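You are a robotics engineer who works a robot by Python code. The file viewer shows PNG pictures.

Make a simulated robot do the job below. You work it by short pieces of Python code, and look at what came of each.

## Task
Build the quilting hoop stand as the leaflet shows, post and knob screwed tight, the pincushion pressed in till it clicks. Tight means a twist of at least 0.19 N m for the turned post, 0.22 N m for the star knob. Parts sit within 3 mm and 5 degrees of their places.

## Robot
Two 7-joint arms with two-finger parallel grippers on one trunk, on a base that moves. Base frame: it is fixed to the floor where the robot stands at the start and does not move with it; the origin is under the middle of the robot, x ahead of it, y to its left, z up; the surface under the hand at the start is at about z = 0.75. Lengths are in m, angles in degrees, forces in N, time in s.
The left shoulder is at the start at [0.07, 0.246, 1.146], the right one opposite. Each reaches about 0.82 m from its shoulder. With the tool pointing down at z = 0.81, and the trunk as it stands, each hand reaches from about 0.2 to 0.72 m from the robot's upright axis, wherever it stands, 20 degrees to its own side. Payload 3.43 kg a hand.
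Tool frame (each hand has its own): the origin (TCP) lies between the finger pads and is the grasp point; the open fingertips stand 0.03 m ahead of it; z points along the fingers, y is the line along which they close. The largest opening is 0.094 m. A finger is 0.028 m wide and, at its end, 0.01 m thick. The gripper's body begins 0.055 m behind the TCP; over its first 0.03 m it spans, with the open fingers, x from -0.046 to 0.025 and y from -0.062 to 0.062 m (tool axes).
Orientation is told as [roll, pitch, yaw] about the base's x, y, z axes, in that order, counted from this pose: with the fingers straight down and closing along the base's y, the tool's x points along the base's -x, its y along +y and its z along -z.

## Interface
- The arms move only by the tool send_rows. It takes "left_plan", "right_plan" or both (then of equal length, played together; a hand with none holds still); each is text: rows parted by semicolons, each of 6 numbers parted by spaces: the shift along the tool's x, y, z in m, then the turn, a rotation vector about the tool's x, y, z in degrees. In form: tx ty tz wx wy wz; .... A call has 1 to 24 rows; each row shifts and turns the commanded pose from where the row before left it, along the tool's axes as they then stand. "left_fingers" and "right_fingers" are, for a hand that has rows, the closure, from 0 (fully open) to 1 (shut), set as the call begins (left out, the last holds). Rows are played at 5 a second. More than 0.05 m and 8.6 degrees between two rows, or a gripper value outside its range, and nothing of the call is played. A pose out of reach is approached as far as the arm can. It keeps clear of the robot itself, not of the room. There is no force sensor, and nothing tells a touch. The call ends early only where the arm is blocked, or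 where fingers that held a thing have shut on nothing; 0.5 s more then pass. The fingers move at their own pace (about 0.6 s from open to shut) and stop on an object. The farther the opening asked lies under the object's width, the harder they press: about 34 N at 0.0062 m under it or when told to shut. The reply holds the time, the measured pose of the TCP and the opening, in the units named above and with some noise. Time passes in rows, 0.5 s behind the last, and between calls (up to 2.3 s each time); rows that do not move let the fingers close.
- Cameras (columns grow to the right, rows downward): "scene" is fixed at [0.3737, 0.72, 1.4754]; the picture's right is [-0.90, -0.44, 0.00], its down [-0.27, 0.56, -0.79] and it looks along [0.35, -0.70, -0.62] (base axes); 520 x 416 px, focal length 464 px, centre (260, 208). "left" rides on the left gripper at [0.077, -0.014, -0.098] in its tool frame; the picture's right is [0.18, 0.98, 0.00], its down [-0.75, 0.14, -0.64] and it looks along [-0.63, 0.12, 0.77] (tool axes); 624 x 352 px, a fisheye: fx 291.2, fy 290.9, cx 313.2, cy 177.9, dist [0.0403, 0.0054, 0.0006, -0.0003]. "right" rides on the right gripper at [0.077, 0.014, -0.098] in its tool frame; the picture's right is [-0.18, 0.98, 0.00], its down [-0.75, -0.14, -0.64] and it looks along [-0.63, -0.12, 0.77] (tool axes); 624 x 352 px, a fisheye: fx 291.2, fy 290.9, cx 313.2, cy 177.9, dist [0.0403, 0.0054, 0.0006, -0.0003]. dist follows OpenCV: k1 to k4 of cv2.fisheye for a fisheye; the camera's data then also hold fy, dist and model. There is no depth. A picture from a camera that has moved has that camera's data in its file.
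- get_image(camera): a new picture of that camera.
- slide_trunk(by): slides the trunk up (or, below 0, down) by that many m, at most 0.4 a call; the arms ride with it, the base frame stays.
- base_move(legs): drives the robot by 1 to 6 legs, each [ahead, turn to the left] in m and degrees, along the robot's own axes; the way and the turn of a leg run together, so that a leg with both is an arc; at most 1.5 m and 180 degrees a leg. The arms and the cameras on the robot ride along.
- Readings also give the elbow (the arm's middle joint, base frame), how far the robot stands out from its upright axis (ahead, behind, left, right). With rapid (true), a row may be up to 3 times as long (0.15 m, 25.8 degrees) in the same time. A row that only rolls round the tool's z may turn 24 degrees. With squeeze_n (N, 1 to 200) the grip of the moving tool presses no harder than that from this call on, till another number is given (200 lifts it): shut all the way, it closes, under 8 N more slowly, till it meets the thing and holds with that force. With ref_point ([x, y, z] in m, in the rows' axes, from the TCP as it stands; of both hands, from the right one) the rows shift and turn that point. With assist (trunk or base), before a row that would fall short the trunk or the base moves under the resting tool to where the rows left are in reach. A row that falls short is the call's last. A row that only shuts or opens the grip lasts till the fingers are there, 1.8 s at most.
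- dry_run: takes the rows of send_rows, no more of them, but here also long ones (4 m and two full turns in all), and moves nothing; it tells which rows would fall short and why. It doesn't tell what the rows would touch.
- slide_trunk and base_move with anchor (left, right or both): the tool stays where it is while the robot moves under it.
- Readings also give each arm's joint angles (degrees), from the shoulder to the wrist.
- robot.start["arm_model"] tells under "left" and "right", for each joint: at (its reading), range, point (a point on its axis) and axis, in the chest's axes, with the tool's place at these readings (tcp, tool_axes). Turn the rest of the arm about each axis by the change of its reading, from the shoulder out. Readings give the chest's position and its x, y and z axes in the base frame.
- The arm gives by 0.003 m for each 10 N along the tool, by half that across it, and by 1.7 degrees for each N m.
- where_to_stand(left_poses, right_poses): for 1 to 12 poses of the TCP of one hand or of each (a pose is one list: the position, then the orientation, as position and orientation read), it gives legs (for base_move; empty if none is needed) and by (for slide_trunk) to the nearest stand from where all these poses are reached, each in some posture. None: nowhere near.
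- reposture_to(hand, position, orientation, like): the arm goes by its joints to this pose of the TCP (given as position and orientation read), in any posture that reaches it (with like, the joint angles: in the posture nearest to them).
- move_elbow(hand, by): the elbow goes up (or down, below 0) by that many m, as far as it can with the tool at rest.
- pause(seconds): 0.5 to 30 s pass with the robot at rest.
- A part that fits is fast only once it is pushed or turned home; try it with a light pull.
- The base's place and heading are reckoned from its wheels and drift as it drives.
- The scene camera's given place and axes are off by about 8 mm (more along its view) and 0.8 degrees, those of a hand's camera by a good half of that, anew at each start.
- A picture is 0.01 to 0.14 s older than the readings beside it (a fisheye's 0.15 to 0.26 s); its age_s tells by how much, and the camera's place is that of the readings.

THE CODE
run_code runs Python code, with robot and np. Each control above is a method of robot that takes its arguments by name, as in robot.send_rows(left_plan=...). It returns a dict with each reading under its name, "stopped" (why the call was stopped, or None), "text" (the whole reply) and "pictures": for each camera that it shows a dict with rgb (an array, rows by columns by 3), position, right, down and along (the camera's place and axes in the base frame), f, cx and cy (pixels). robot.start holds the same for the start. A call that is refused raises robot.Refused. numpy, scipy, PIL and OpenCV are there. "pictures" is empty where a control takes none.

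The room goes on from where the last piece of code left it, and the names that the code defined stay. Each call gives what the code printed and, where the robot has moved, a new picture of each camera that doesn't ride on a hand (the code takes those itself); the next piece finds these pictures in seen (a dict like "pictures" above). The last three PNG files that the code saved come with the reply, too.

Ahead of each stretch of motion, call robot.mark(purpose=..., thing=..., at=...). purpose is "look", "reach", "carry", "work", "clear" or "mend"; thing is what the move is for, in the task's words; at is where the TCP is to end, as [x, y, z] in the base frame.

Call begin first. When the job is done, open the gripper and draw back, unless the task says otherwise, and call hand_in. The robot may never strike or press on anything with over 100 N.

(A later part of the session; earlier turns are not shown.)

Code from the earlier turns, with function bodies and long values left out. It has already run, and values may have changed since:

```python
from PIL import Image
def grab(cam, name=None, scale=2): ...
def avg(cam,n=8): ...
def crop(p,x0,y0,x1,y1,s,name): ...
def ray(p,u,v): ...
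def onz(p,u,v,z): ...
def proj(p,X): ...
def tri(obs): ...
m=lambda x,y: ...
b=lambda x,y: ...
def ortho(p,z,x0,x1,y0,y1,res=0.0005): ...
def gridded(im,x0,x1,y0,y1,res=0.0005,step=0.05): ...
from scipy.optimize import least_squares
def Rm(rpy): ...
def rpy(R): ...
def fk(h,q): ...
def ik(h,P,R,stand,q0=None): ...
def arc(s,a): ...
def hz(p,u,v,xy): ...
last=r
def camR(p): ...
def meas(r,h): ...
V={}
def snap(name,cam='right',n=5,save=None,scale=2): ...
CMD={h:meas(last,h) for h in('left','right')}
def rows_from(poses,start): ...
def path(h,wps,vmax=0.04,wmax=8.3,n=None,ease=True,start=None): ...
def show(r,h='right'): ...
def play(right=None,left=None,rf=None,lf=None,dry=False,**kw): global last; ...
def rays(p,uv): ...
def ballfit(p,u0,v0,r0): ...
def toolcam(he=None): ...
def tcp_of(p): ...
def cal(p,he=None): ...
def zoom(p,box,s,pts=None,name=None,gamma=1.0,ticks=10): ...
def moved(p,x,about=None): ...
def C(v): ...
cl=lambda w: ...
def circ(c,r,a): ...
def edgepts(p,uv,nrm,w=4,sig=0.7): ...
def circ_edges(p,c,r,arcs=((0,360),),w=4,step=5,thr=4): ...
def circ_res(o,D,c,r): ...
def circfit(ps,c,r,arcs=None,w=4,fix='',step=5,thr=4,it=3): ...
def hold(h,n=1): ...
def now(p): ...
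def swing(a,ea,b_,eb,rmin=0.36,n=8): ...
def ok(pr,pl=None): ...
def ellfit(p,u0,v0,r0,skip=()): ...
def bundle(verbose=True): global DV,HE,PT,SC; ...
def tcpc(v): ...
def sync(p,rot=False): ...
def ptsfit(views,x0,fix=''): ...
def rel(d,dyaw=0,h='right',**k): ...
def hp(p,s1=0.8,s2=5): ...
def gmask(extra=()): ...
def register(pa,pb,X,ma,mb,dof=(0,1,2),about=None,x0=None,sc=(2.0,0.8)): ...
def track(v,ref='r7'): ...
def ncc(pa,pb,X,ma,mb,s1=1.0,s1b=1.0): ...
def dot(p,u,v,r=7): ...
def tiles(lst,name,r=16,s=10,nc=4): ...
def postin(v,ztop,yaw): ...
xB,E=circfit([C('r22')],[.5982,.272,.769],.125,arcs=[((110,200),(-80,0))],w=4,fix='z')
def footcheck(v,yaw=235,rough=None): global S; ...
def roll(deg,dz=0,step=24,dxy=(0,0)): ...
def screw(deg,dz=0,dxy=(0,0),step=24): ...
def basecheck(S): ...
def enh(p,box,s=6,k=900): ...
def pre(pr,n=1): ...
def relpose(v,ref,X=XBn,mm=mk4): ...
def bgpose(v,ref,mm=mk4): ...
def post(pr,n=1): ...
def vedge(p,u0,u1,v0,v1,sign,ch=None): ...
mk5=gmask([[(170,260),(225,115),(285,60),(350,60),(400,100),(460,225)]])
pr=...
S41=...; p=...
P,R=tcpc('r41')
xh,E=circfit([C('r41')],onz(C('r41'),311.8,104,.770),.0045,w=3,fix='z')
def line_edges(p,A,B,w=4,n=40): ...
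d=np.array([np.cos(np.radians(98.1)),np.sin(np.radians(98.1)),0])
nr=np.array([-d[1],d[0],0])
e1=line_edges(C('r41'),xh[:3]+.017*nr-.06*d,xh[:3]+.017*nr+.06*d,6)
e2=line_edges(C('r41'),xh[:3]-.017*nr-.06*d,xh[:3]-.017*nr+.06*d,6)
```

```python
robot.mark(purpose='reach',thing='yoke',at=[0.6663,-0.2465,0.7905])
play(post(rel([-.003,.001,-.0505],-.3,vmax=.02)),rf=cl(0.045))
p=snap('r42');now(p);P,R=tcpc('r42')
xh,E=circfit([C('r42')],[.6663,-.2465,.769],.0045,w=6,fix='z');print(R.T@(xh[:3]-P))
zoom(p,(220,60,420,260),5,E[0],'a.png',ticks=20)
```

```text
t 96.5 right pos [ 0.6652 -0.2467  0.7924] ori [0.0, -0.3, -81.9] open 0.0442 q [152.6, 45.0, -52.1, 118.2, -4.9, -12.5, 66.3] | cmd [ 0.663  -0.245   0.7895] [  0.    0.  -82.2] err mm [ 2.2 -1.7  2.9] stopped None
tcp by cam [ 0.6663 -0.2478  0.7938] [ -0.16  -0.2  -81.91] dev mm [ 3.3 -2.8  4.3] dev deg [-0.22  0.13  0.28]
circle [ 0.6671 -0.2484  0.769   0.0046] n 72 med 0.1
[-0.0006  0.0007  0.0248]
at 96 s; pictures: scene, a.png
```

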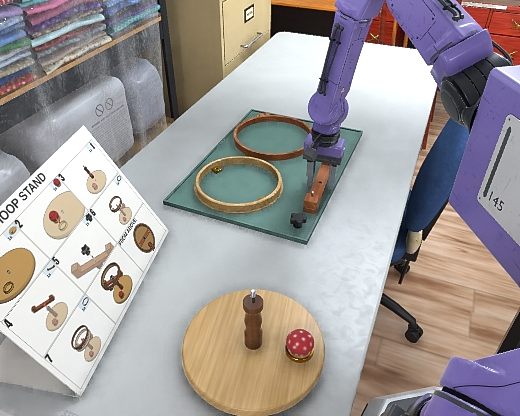

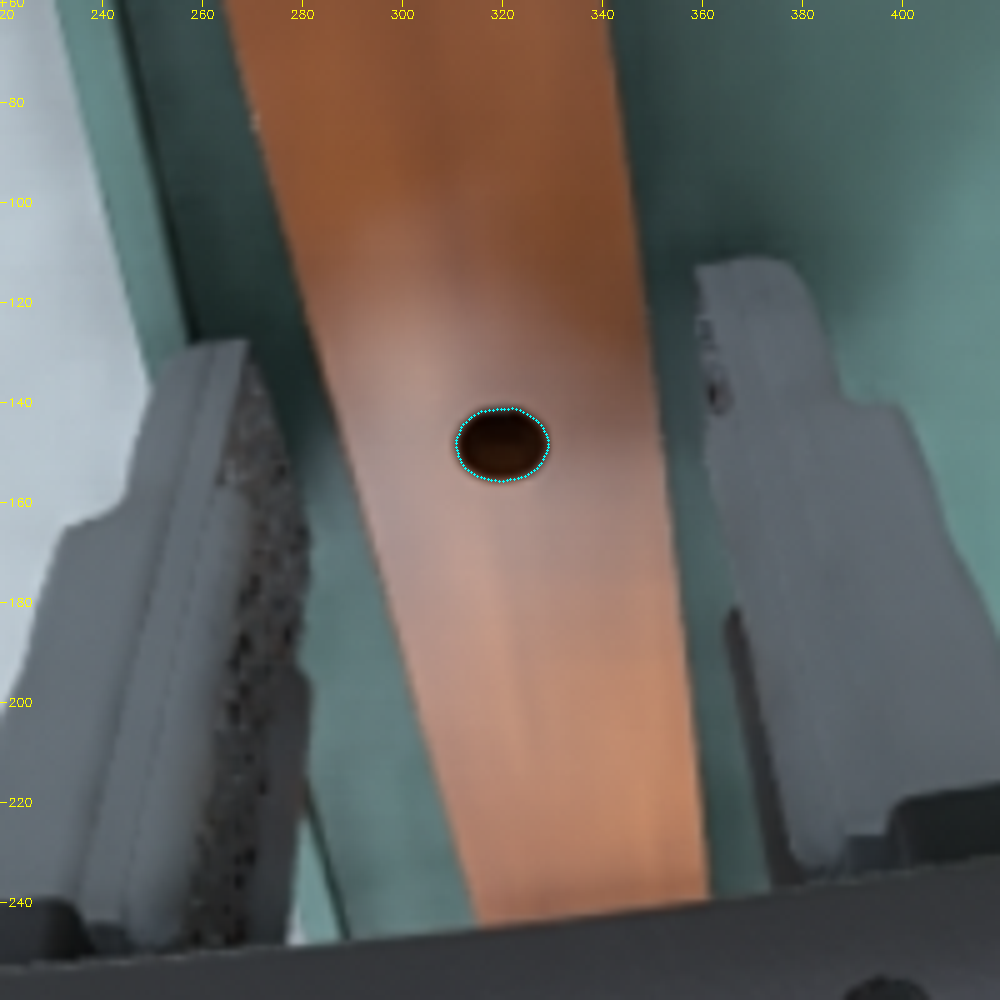

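```python
play(rel([0.0004,0,-.002],ease=False))
play(hold('right'),rf=1.0,squeeze_n=200)
p=snap('r43');now(p);sync(p)
w=[(CMD['right'][0]+[0,0,.06],(0,0,-82.2))]+swing((0.666,-0.235,0.93),(0,0,-82),(0.62,0.06,0.985),(0,0,-78),rmin=0.34,n=4)+[((0.598,0.272,0.985),(0,0,-76.3))]
pr=post(path('right',w,vmax=0.04))
print(np.array([q[0] for q in pr[0]]))
if last['right_opening']>0.028 and ok(pr):
    robot.mark(purpose='carry',thing='yoke',at=[0.598,0.272,0.915])
    play(pr);p=snap('r44',save='a.png');now(p)
    S=avg('scene',8);zoom(S,(195,230,315,350),9,name='s.png')
```

```text
t 96.9 right pos [ 0.6653 -0.2468  0.7923] ori [-0.3, -0.2, -81.9] open 0.0447 q [152.5, 44.9, -52.1, 118.2, -4.8, -12.7, 66.4] | cmd [ 0.6634 -0.245   0.7875] [  0.    0.  -82.2] err mm [ 1.9 -1.8  4.8] stopped None
t 97.4 right pos [ 0.6654 -0.2467  0.7923] ori [-0.5, -0.1, -82.0] open 0.0316 q [152.5, 45.0, -52.0, 117.9, -4.6, -13.2, 66.5] | cmd [ 0.6634 -0.245   0.7875] [  0.    0.  -82.2] err mm [ 2.  -1.7  4.8] stopped None
tcp by cam [ 0.6667 -0.2464  0.792 ] [ -0.57  -0.   -82.  ] dev mm [ 3.3 -1.4  4.5] dev deg [-0.08  0.56  0.2 ]
[[ 0.6663 -0.2465  0.8113]
 [ 0.6663 -0.2458  0.8496]
 [ 0.6662 -0.2413  0.8877]
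 [ 0.6667 -0.2289  0.9232]
 [ 0.6697 -0.1942  0.9373]
 [ 0.6718 -0.1566  0.9441]
 [ 0.6702 -0.1189  0.951 ]
 [ 0.6661 -0.0814  0.9579]
 [ 0.6582 -0.0446  0.9649]
 [ 0.6479 -0.0083  0.9718]
 [ 0.6341  0.0268  0.9786]
 [ 0.6217  0.0626  0.9838]
 [ 0.6158  0.1004  0.985 ]
 [ 0.6118  0.1385  0.985 ]
 [ 0.6079  0.1767  0.985 ]
 [ 0.6039  0.2148  0.985 ]
 [ 0.6     0.2529  0.985 ]
 [ 0.598   0.272   0.985 ]
 [ 0.598   0.272   0.985 ]]
19 every row is in reach
t 101.8 right pos [0.5975 0.271  0.9809] ori [-0.2, 0.0, -76.1] open 0.0316 q [151.4, -12.7, 16.0, 102.6, 18.7, -54.4, 145.2] | cmd [0.598 0.272 0.985] [  0.    0.  -76.3] err mm [-0.5 -1.  -4.1] stopped None
tcp by cam [0.5975 0.2709 0.9799] [ -0.2    0.12 -76.06] dev mm [-0.5 -1.1 -5.1] dev deg [0.07 0.22 0.24]
at 102 s; pictures: scene, a.png, s.png
```

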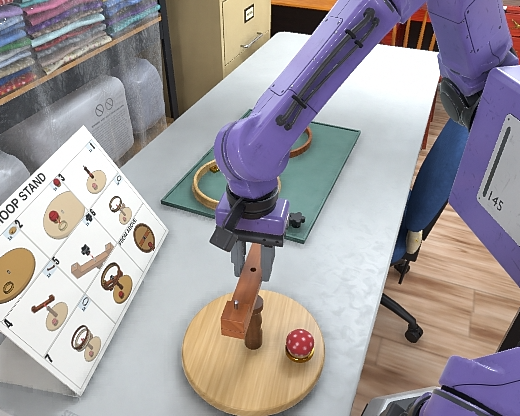

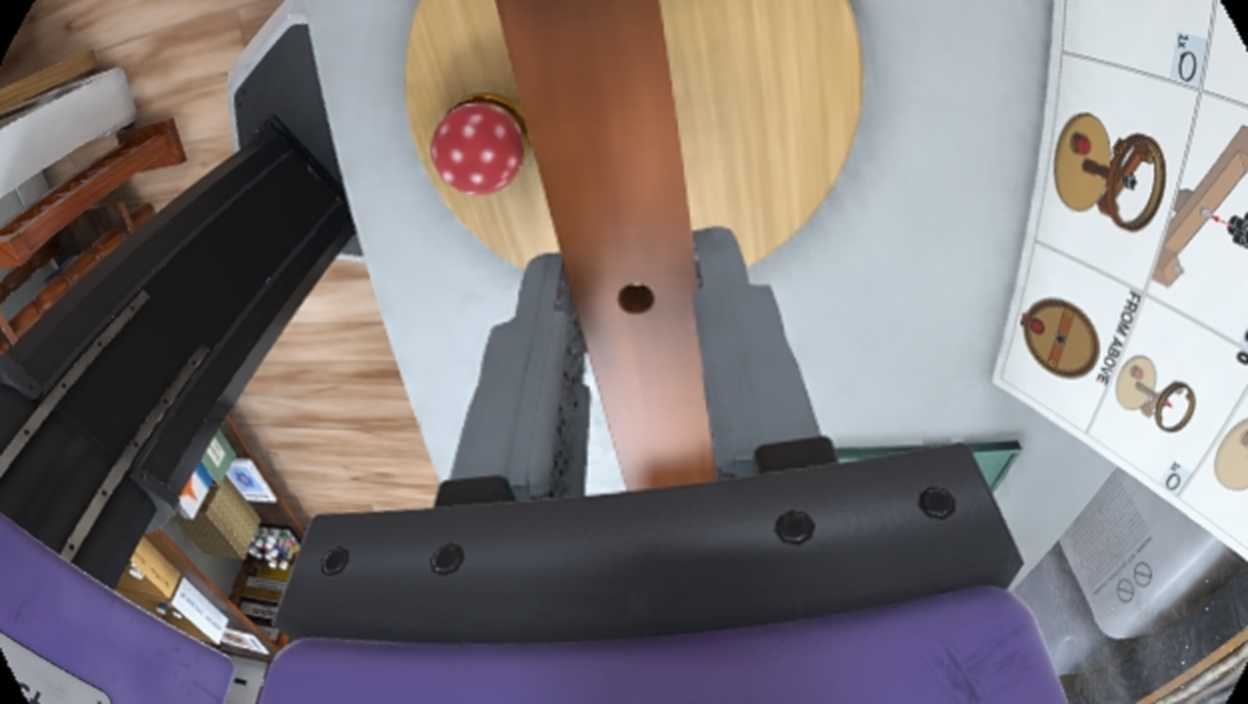

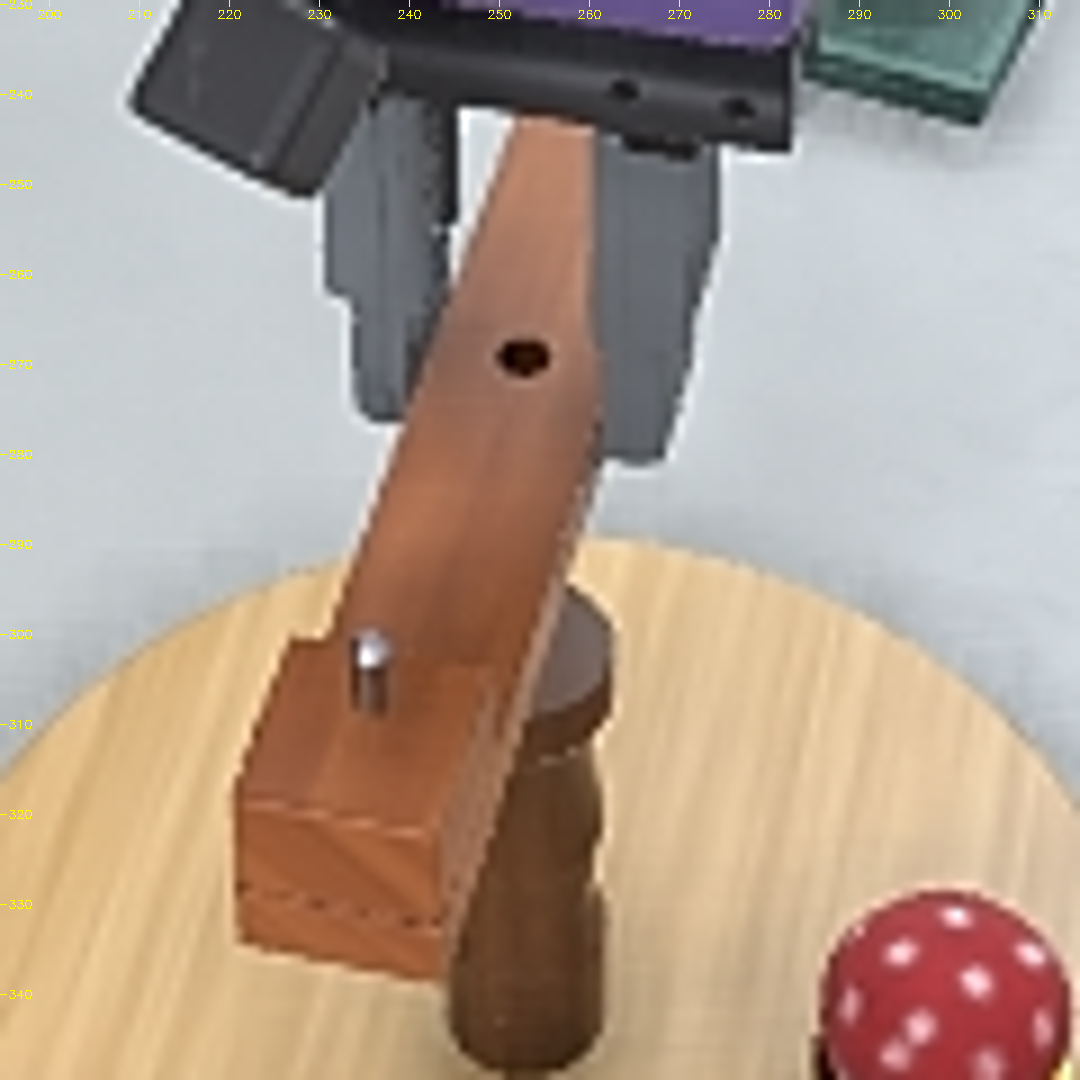

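```python
def darkc(p,u,v,r=5):
    im=p['rgb'].astype(float).mean(-1)
    for _ in range(4):
        yy,xx=np.mgrid[int(v)-r-1:int(v)+r+2,int(u)-r-1:int(u)+r+2];ins=np.hypot(xx-u,yy-v)<=r;val=im[yy,xx];hi=np.median(val[~ins]);lo=val[ins].min();w=np.clip((hi-val)/(hi-lo)-.25,0,.5)*ins;u,v=(w*xx).sum()/w.sum(),(w*yy).sum()/w.sum()
    return np.array([u,v])
xpt,E=circfit([dict(SC,rgb=S41['rgb'])],[.598,.272,.8805],.0168,arcs=[((205,270),(325,390))],w=2.5,fix='z')
xpf,E=circfit([dict(SC,rgb=S41['rgb'])],[.598,.272,.7722],.0158,arcs=[((35,195),)],w=2.5,fix='z')
print('stud top',hz(SC,252.6,290.2,xpf[:2]))
AX=np.array([0.5980,0.2722])
def yokecheck(v,new=True):
    global S
    if new: p=snap(v);now(p);S=avg('scene',8)
    P,R=tcpc(v);yw=rpy(R)[2];hu=darkc(V[v],317.8,149,12)
    x2,E0=circfit([C(v)],[*AX,.769],.1254,arcs=[((yw-135,yw-30),(yw+30,yw+135))],w=4,fix='r')
    cc=moved(C(v),np.r_[AX-x2[:2],.769-x2[2],0,0,0]);Pr=P+np.r_[AX,.769]-x2[:3]
    H=onz(cc,*hu,Pr[2]-.0235);su=darkc(S,*proj(SC,H),5);X,e=tri([(cc,*hu),(SC,*su)])
    print('hole px',hu,su,'hand',H,'scene',onz(SC,*su,H[2]),'both',X,e)
    zoom(V[v],(180,0,460,260),4,E0[0],'a.png',ticks=20);zoom(S,(205,240,295,340),10,[su],name='s.png')
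yokecheck('r44',False)
P,R=tcpc('r44');Hh=P+R@[0,0,.0235];d=R[:,0]*[1,1,0];nr=np.array([-d[1],d[0],0])
for sg in(1,-1): line_edges(C('r44'),Hh+sg*.016*nr+.02*d,Hh+sg*.016*nr+.07*d,5)
for sg in(1,-1): line_edges(C('r44'),Hh+sg*.016*nr-.06*d,Hh+sg*.016*nr-.03*d,5)
Image.fromarray(zoom(V['r44'],(500,20,624,230),6,ticks=0)).rotate(90,expand=True).save('b.png')
```

```text
circle [0.5983 0.2711 0.8805 0.0167] n 26 med 0.04
circle [0.5973 0.2725 0.7722 0.0154] n 32 med 0.04
stud top [0.5972 0.2725 0.9092]
circle [0.5976 0.2706 0.7678 0.1254] n 33 med 0.19
hole px [317.6125 148.936 ] [252.7509 269.2552] hand [0.5974 0.2727 0.9576] scene [0.5966 0.2727 0.9576] both [0.5975 0.2712 0.9556] [0.0001, 0.0001]
line dir 103.34 offset at mid -0.0003 39
line dir 103.21 offset at mid -0.0002 39
line dir 103.24 offset at mid 0.0011 36
line dir 104.36 offset at mid 0.0023 40
at 102 s; pictures: a.png, s.png, b.png
```

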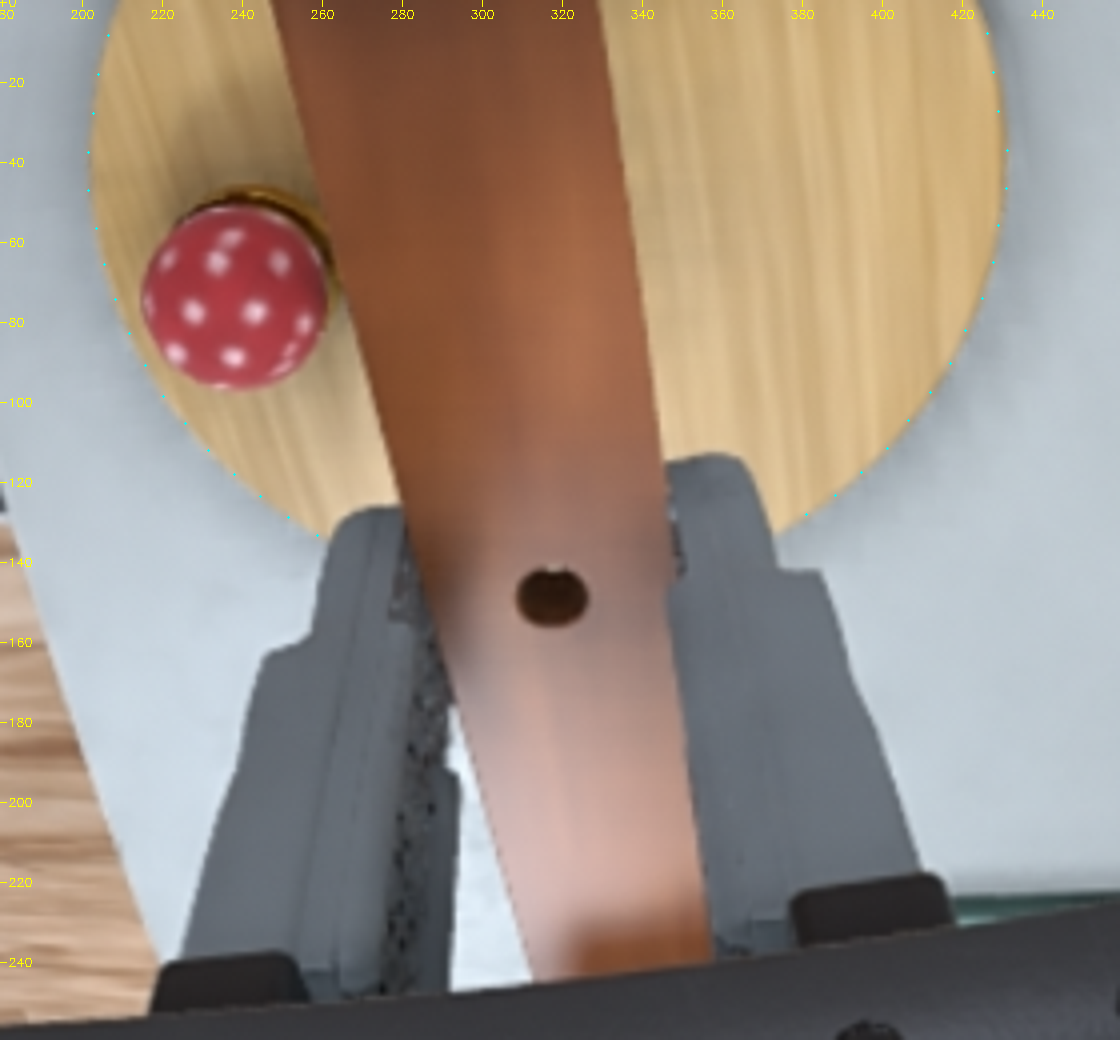

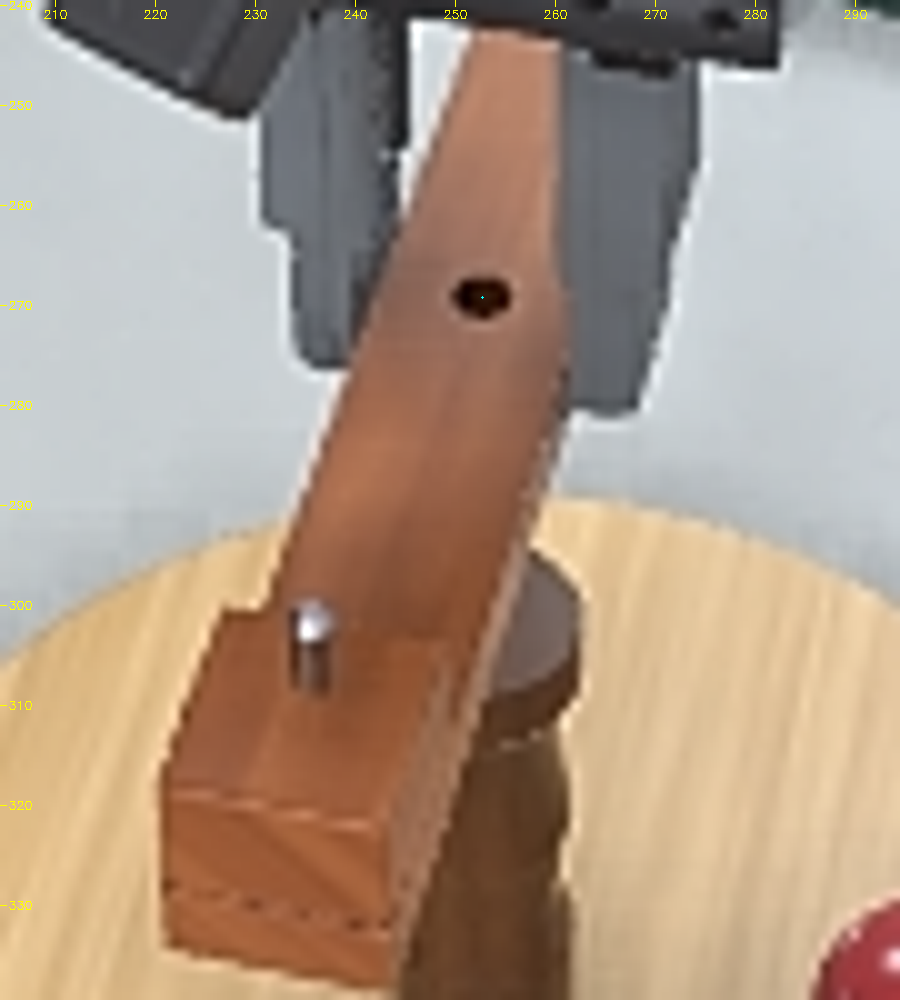

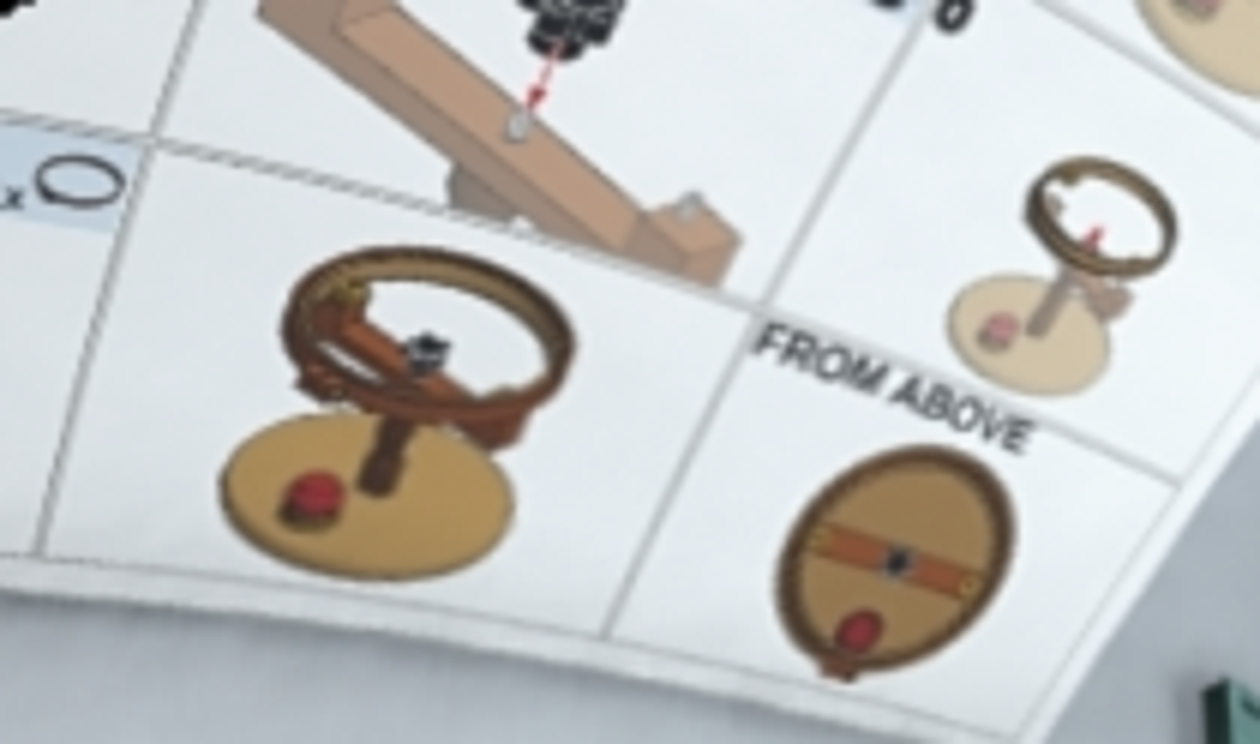

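```python
AX=np.array([0.5976,0.2722]);sync(V['r44'])
robot.mark(purpose='carry',thing='yoke',at=[0.5976,0.272,0.917])
play(post(rel([.0003,0,-.033],vmax=.015)))
yokecheck('r45')
```

```text
t 103.1 right pos [0.598  0.271  0.9479] ori [-0.2, -0.1, -76.1] open 0.0316 q [147.2, -14.2, 15.2, 102.7, 17.9, -49.3, 143.4] | cmd [0.5978 0.2709 0.9472] [  0.    0.  -76.3] err mm [0.2 0.1 0.7] stopped None
tcp by cam [0.598  0.2721 0.947 ] [ -0.13   0.01 -76.08] dev mm [ 0.2  1.1 -0.2] dev deg [-0.02  0.13  0.22]
circle [0.599  0.2709 0.7671 0.1254] n 35 med 0.26
hole px [317.5924 148.9137] [252.9256 284.3978] hand [0.5961 0.2735 0.9254] scene [0.5957 0.2743 0.9254] both [0.5962 0.2728 0.924 ] [0.0003, 0.0003]
at 103 s; pictures: scene, a.png, s.png
```

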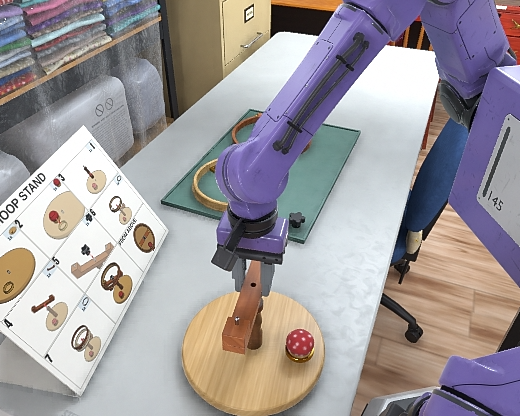

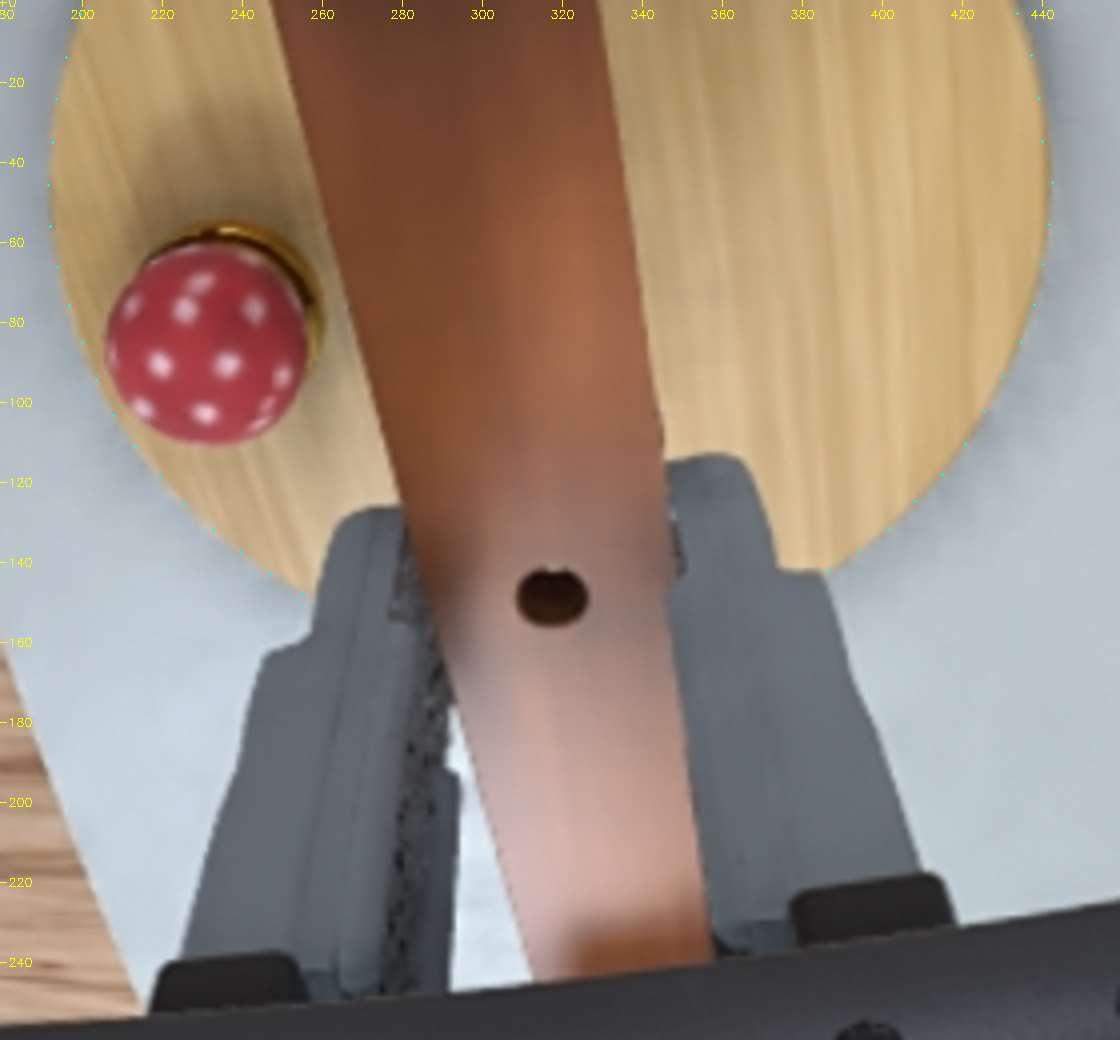

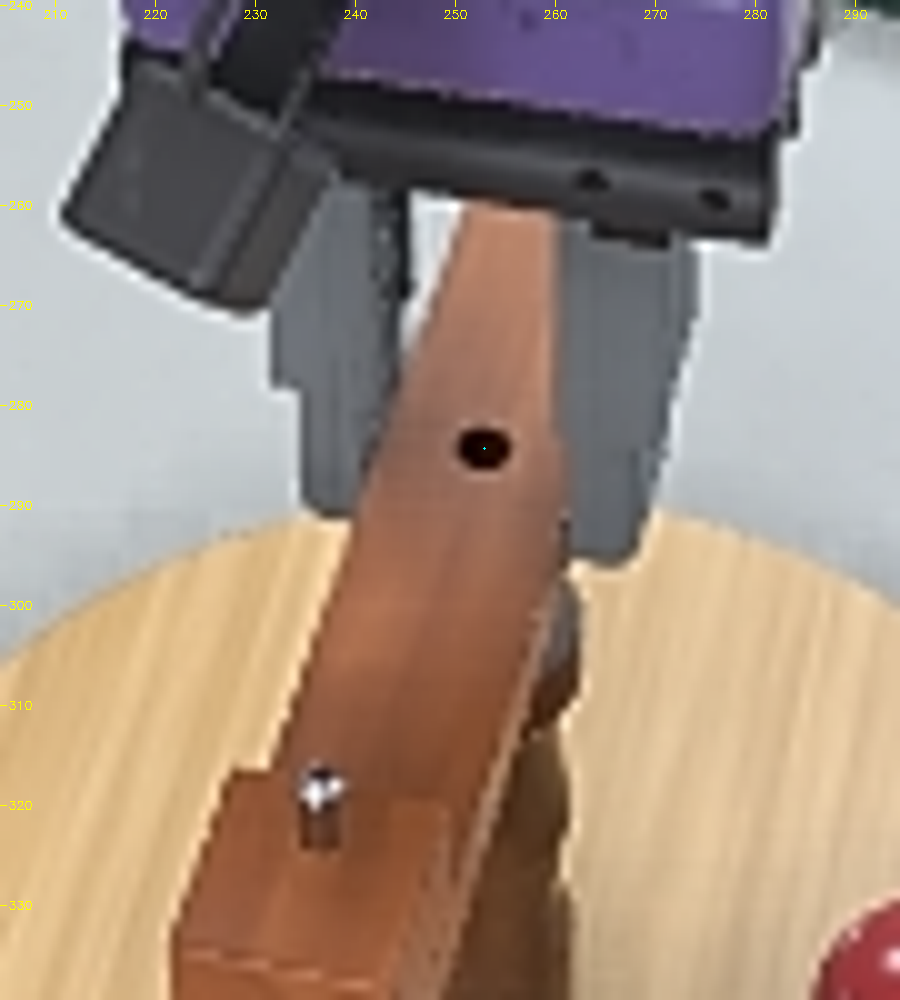

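```python
P0=CMD['right'][0].copy();e=(0,0,-76.3)
play(post(path('right',[(P0+[.0011,-.0006,-.002],e),(P0+[.0011,-.0006,-.010],e)],vmax=0.003,ease=False)))
yokecheck('r46')
```

```text
t 104.4 right pos [0.5988 0.2712 0.9367] ori [-0.2, -0.1, -76.1] open 0.0316 q [146.0, -14.5, 14.8, 102.7, 17.6, -47.8, 142.7] | cmd [0.5989 0.2703 0.9372] [  0.    0.  -76.3] err mm [-0.1  0.9 -0.5] stopped None
tcp by cam [0.598  0.2712 0.9361] [ -0.17   0.02 -76.16] dev mm [-0.9  0.8 -1.1] dev deg [-0.02  0.17  0.14]
circle [0.5983 0.2706 0.7675 0.1254] n 35 med 0.11
hole px [317.5578 148.8064] [252.8754 288.0429] hand [0.5968 0.273  0.9141] scene [0.5969 0.2721 0.9141] both [0.5967 0.273  0.9147] [0.0003, 0.0003]
at 104 s; pictures: scene, a.png, s.png
```

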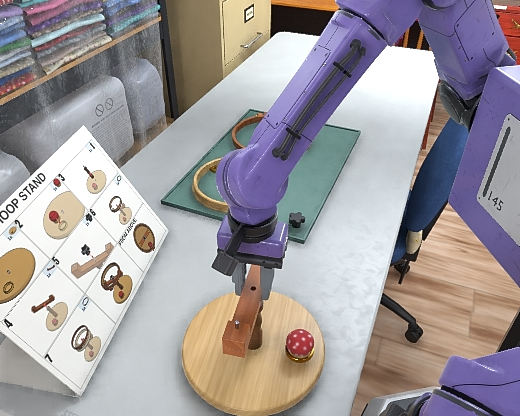

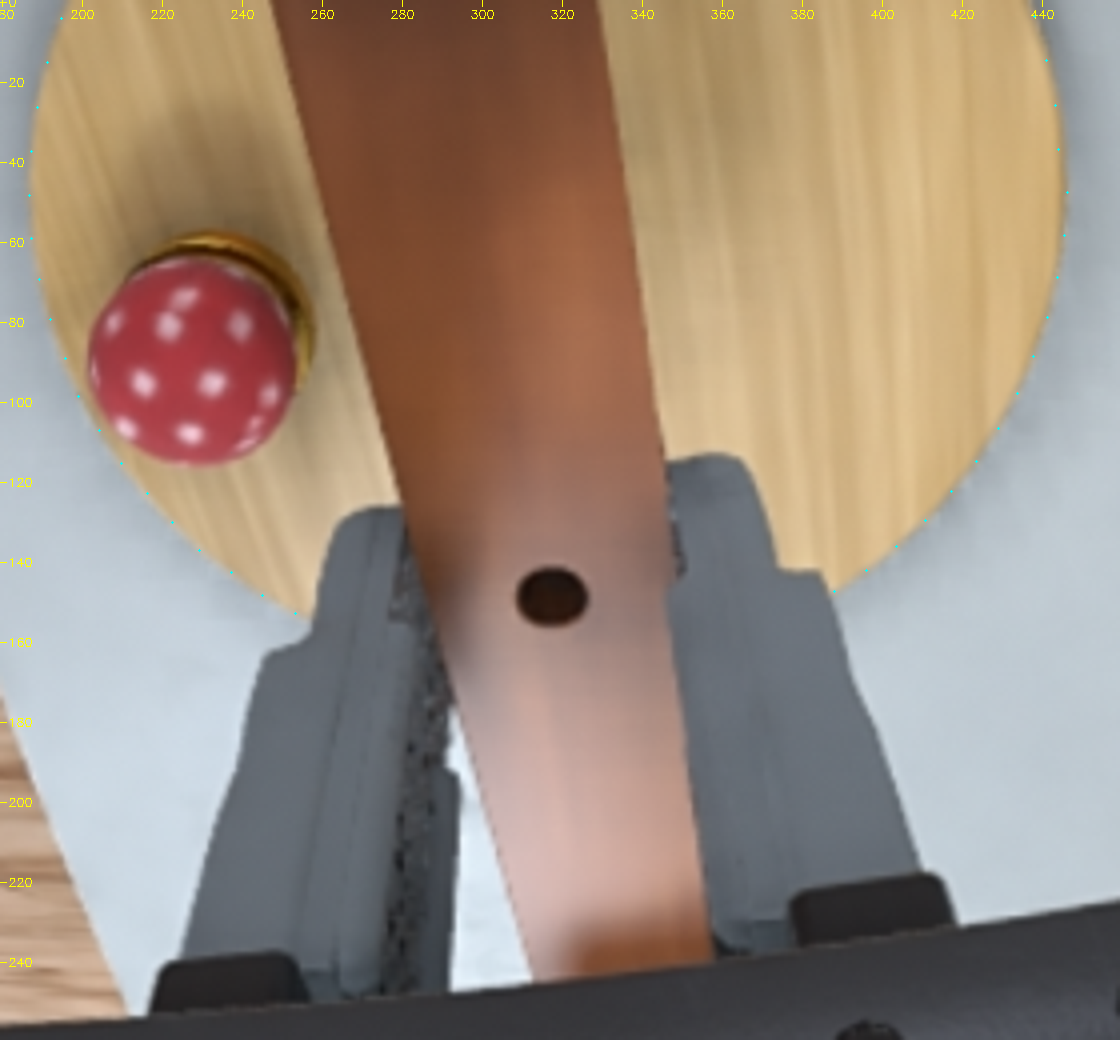

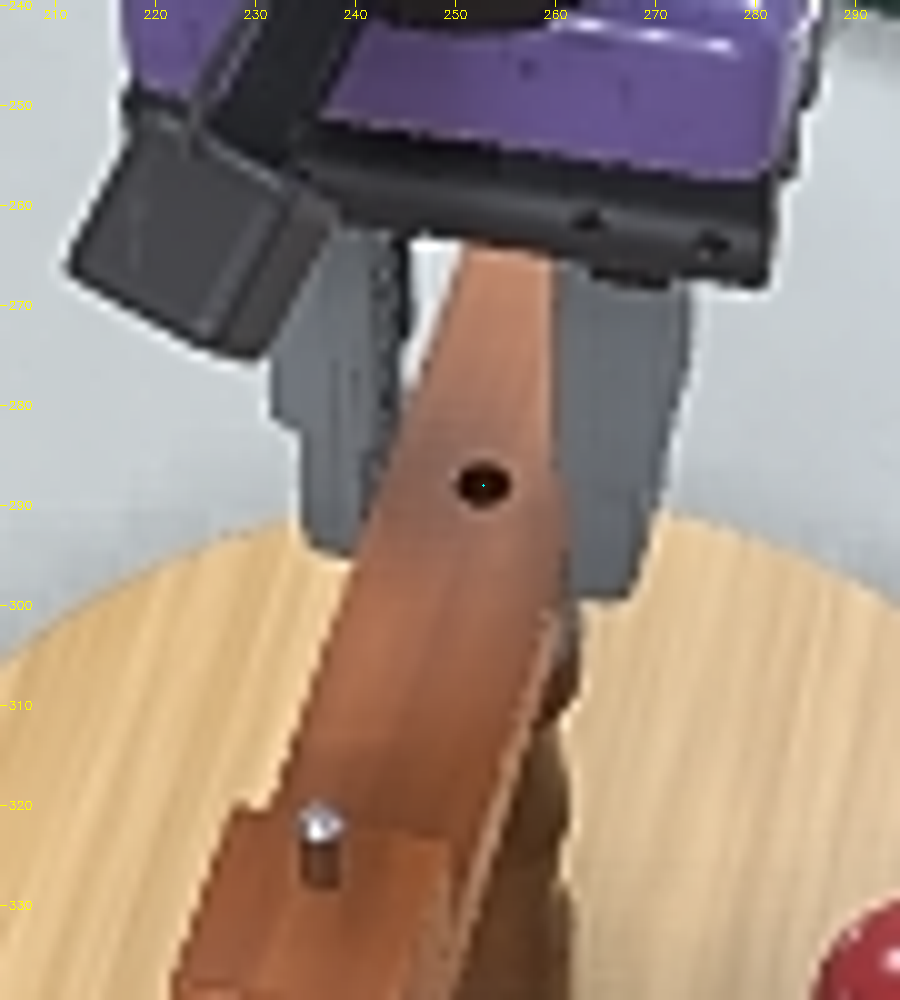

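```python
play(post(rel([0,-.0003,-.023],vmax=.007)))
p=snap('r47');now(p);S=avg('scene',8);basecheck(S)
zoom(p,(180,0,460,260),4,name='a.png',ticks=20);zoom(S,(205,260,295,370),9,name='s.png')
```

```text
t 105.8 right pos [0.598  0.2704 0.9177] ori [0.1, -0.1, -76.0] open 0.0316 q [143.0, -15.3, 14.0, 102.1, 17.2, -45.0, 141.4] | cmd [0.5989 0.27   0.9142] [  0.    0.  -76.3] err mm [-0.9  0.4  3.5] stopped None
tcp by cam [0.5984 0.2709 0.9184] [ -0.02   0.06 -76.08] dev mm [-0.5  0.9  4.2] dev deg [0.06 0.03 0.22]
cushion dots [302.92 338.56 296.66 343.77 294.62 335.41]
at 106 s; pictures: scene, a.png, s.png
```

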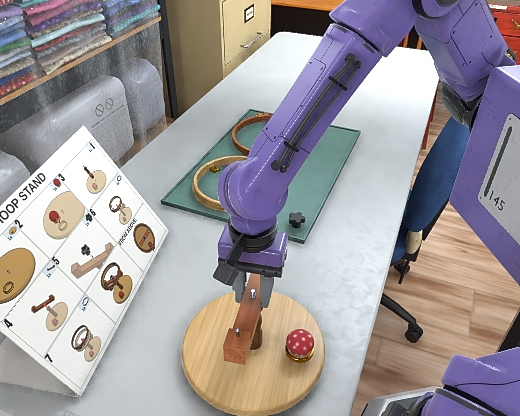

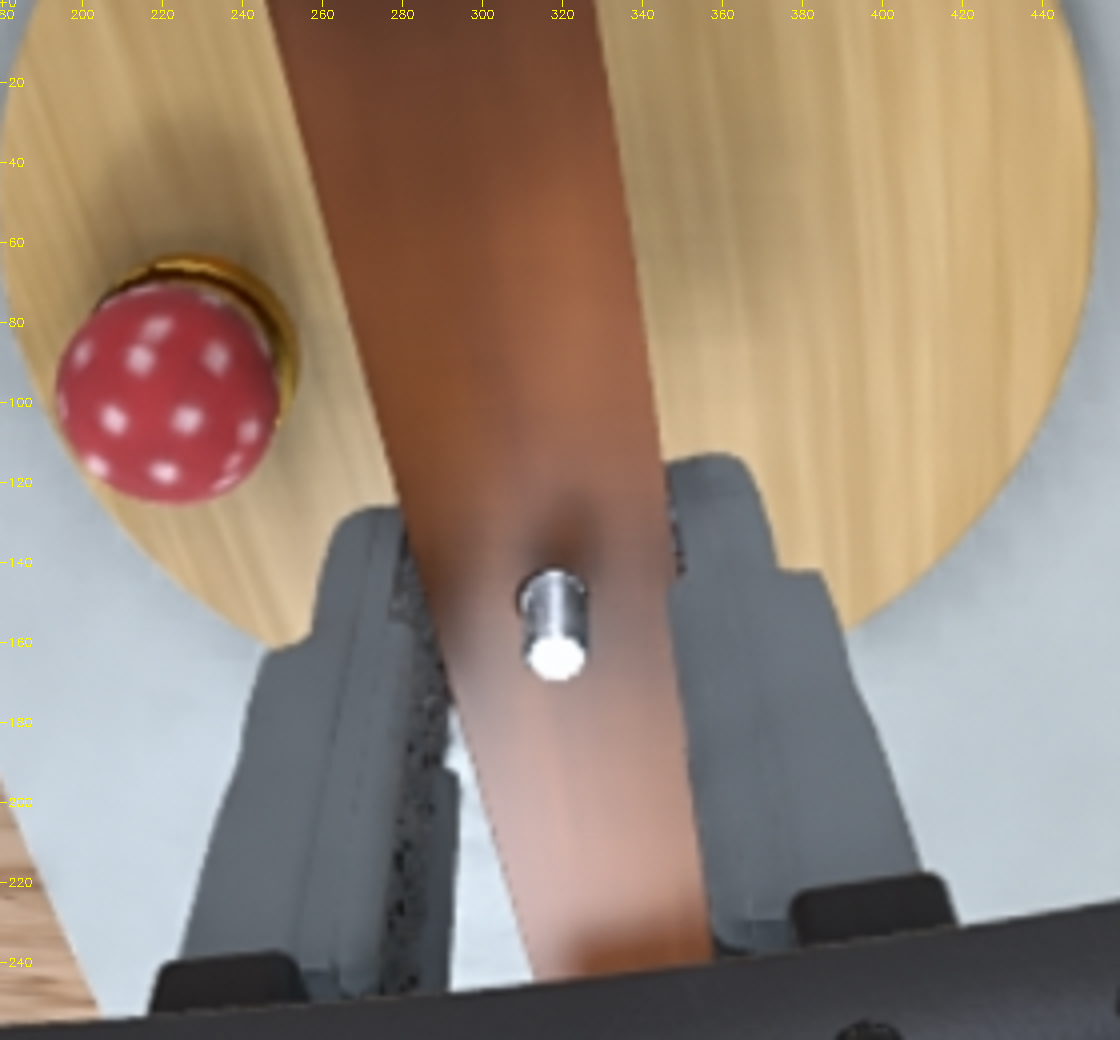

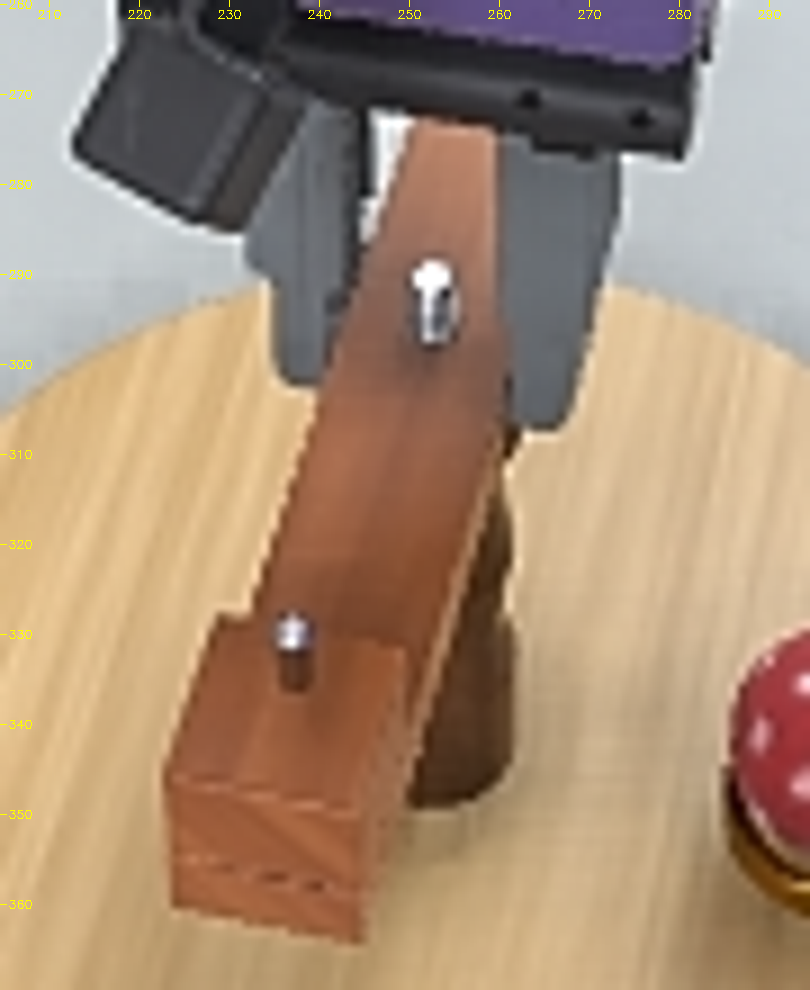

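```python
def yoke_angle(v,yw0=103.7,rng=((.02,.065),),ball=None,zt=.8945):
    c=C(v);d=np.array([np.cos(np.radians(yw0)),np.sin(np.radians(yw0)),0]);nr=np.array([-d[1],d[0],0]);Hh=np.r_[AX,zt]
    for r0_,r1_ in rng:
        for sg in(1,-1): line_edges(c,Hh+sg*.016*nr+r0_*d,Hh+sg*.016*nr+r1_*d,6)
yoke_angle('r47');e=ellfit(V['r47'],221,97.5,27.5);X=onz(C('r47'),*e[:2],.794)-onz(C('r47'),318.5,163.5,.908);print(X,np.degrees(np.arctan2(X[1],X[0])))
bb=(0.62,0.72,-0.125,-0.025)
Image.fromarray(gridded(ortho(dict(SC,rgb=S['rgb']),.782,*bb,0.000125),*bb,0.000125,.01)).save('a.png')
print(tri([(SC,*m(1003,853)),(C('r22'),1012/2,413/2),(C('r0'),330+1272/5,120+190/5)]))
zoom(V['r22'],(480,182,530,232),14,name='b.png',gamma=.6)
```

```text
line dir 103.47 offset at mid -0.0002 40
line dir 103.56 offset at mid -0.0003 40
[-0.0796 -0.0215 -0.114 ] -164.84697373931598
(array([ 0.6587, -0.0745,  0.78  ]), [0.0021, 0.0026, 0.0012])
at 106 s; pictures: a.png, b.png
```

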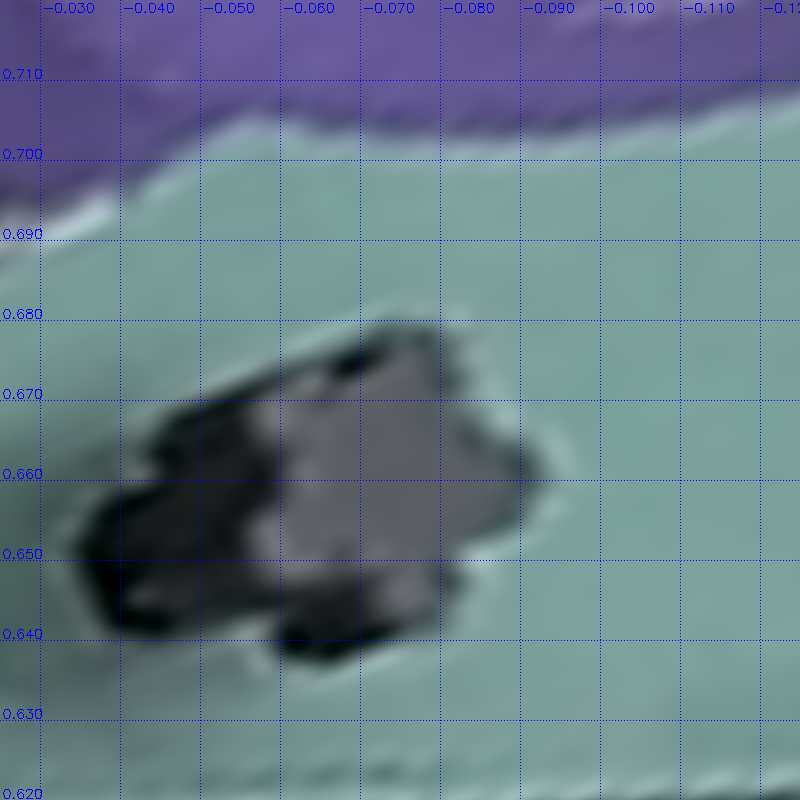

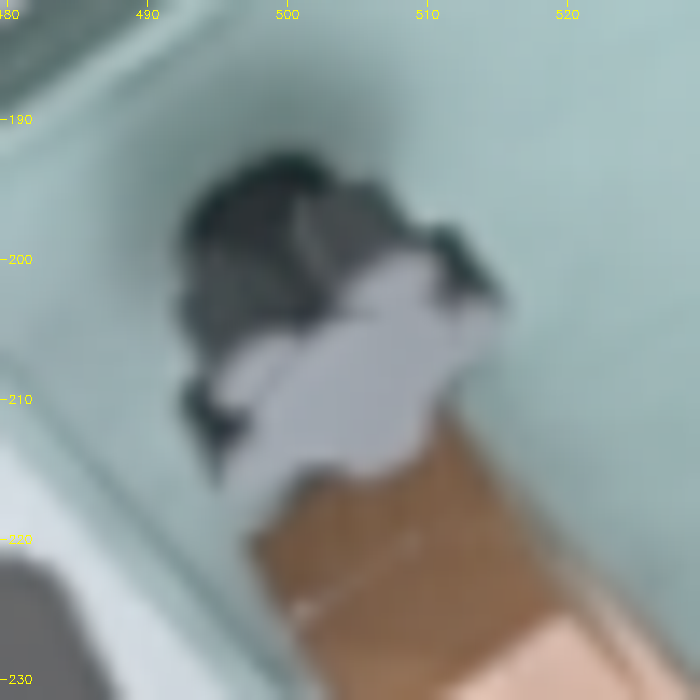

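```python
robot.mark(purpose='clear',thing='yoke',at=[0.598,0.271,0.985])
play(rel([0,0,.003],ease=False),rf=cl(0.058))
P0=CMD['right'][0].copy()
w=[(P0+[0,0,.07],(0,0,-76.3)),((0.66,0.10,0.975),(0,0,-5)),((0.660,-0.073,0.88),(0,0,65)),((0.660,-0.073,0.845),(0,0,72))]
pr=post(path('right',w,vmax=0.04))
if ok(pr):
    robot.mark(purpose='reach',thing='star knob',at=[0.660,-0.073,0.795])
    play(pr);p=snap('r48',save='a.png');now(p)
    S48=avg('scene',8);zoom(S48,(205,230,325,375),7,name='s.png')
```

```text
t 106.8 right pos [0.5983 0.272  0.9159] ori [-0.3, 0.0, -76.0] open 0.0574 q [143.0, -15.3, 14.1, 102.2, 17.1, -44.8, 141.4] | cmd [0.5989 0.27   0.9172] [  0.    0.  -76.3] err mm [-0.6  2.  -1.3] stopped None
22 every row is in reach
t 111.7 right pos [ 0.6573 -0.0717  0.8463] ori [-0.1, 0.2, 72.1] open 0.0574 q [159.0, 40.6, -25.1, 131.2, -62.2, -29.4, -0.7] | cmd [ 0.66  -0.073  0.845] [ 0.  0. 72.] err mm [-2.7  1.3  1.3] stopped None
tcp by cam [ 0.6589 -0.0712  0.8471] [-0.15  0.19 72.06] dev mm [-1.1  1.8  2.1] dev deg [-0.23 -0.08  0.06]
at 112 s; pictures: scene, a.png, s.png
```

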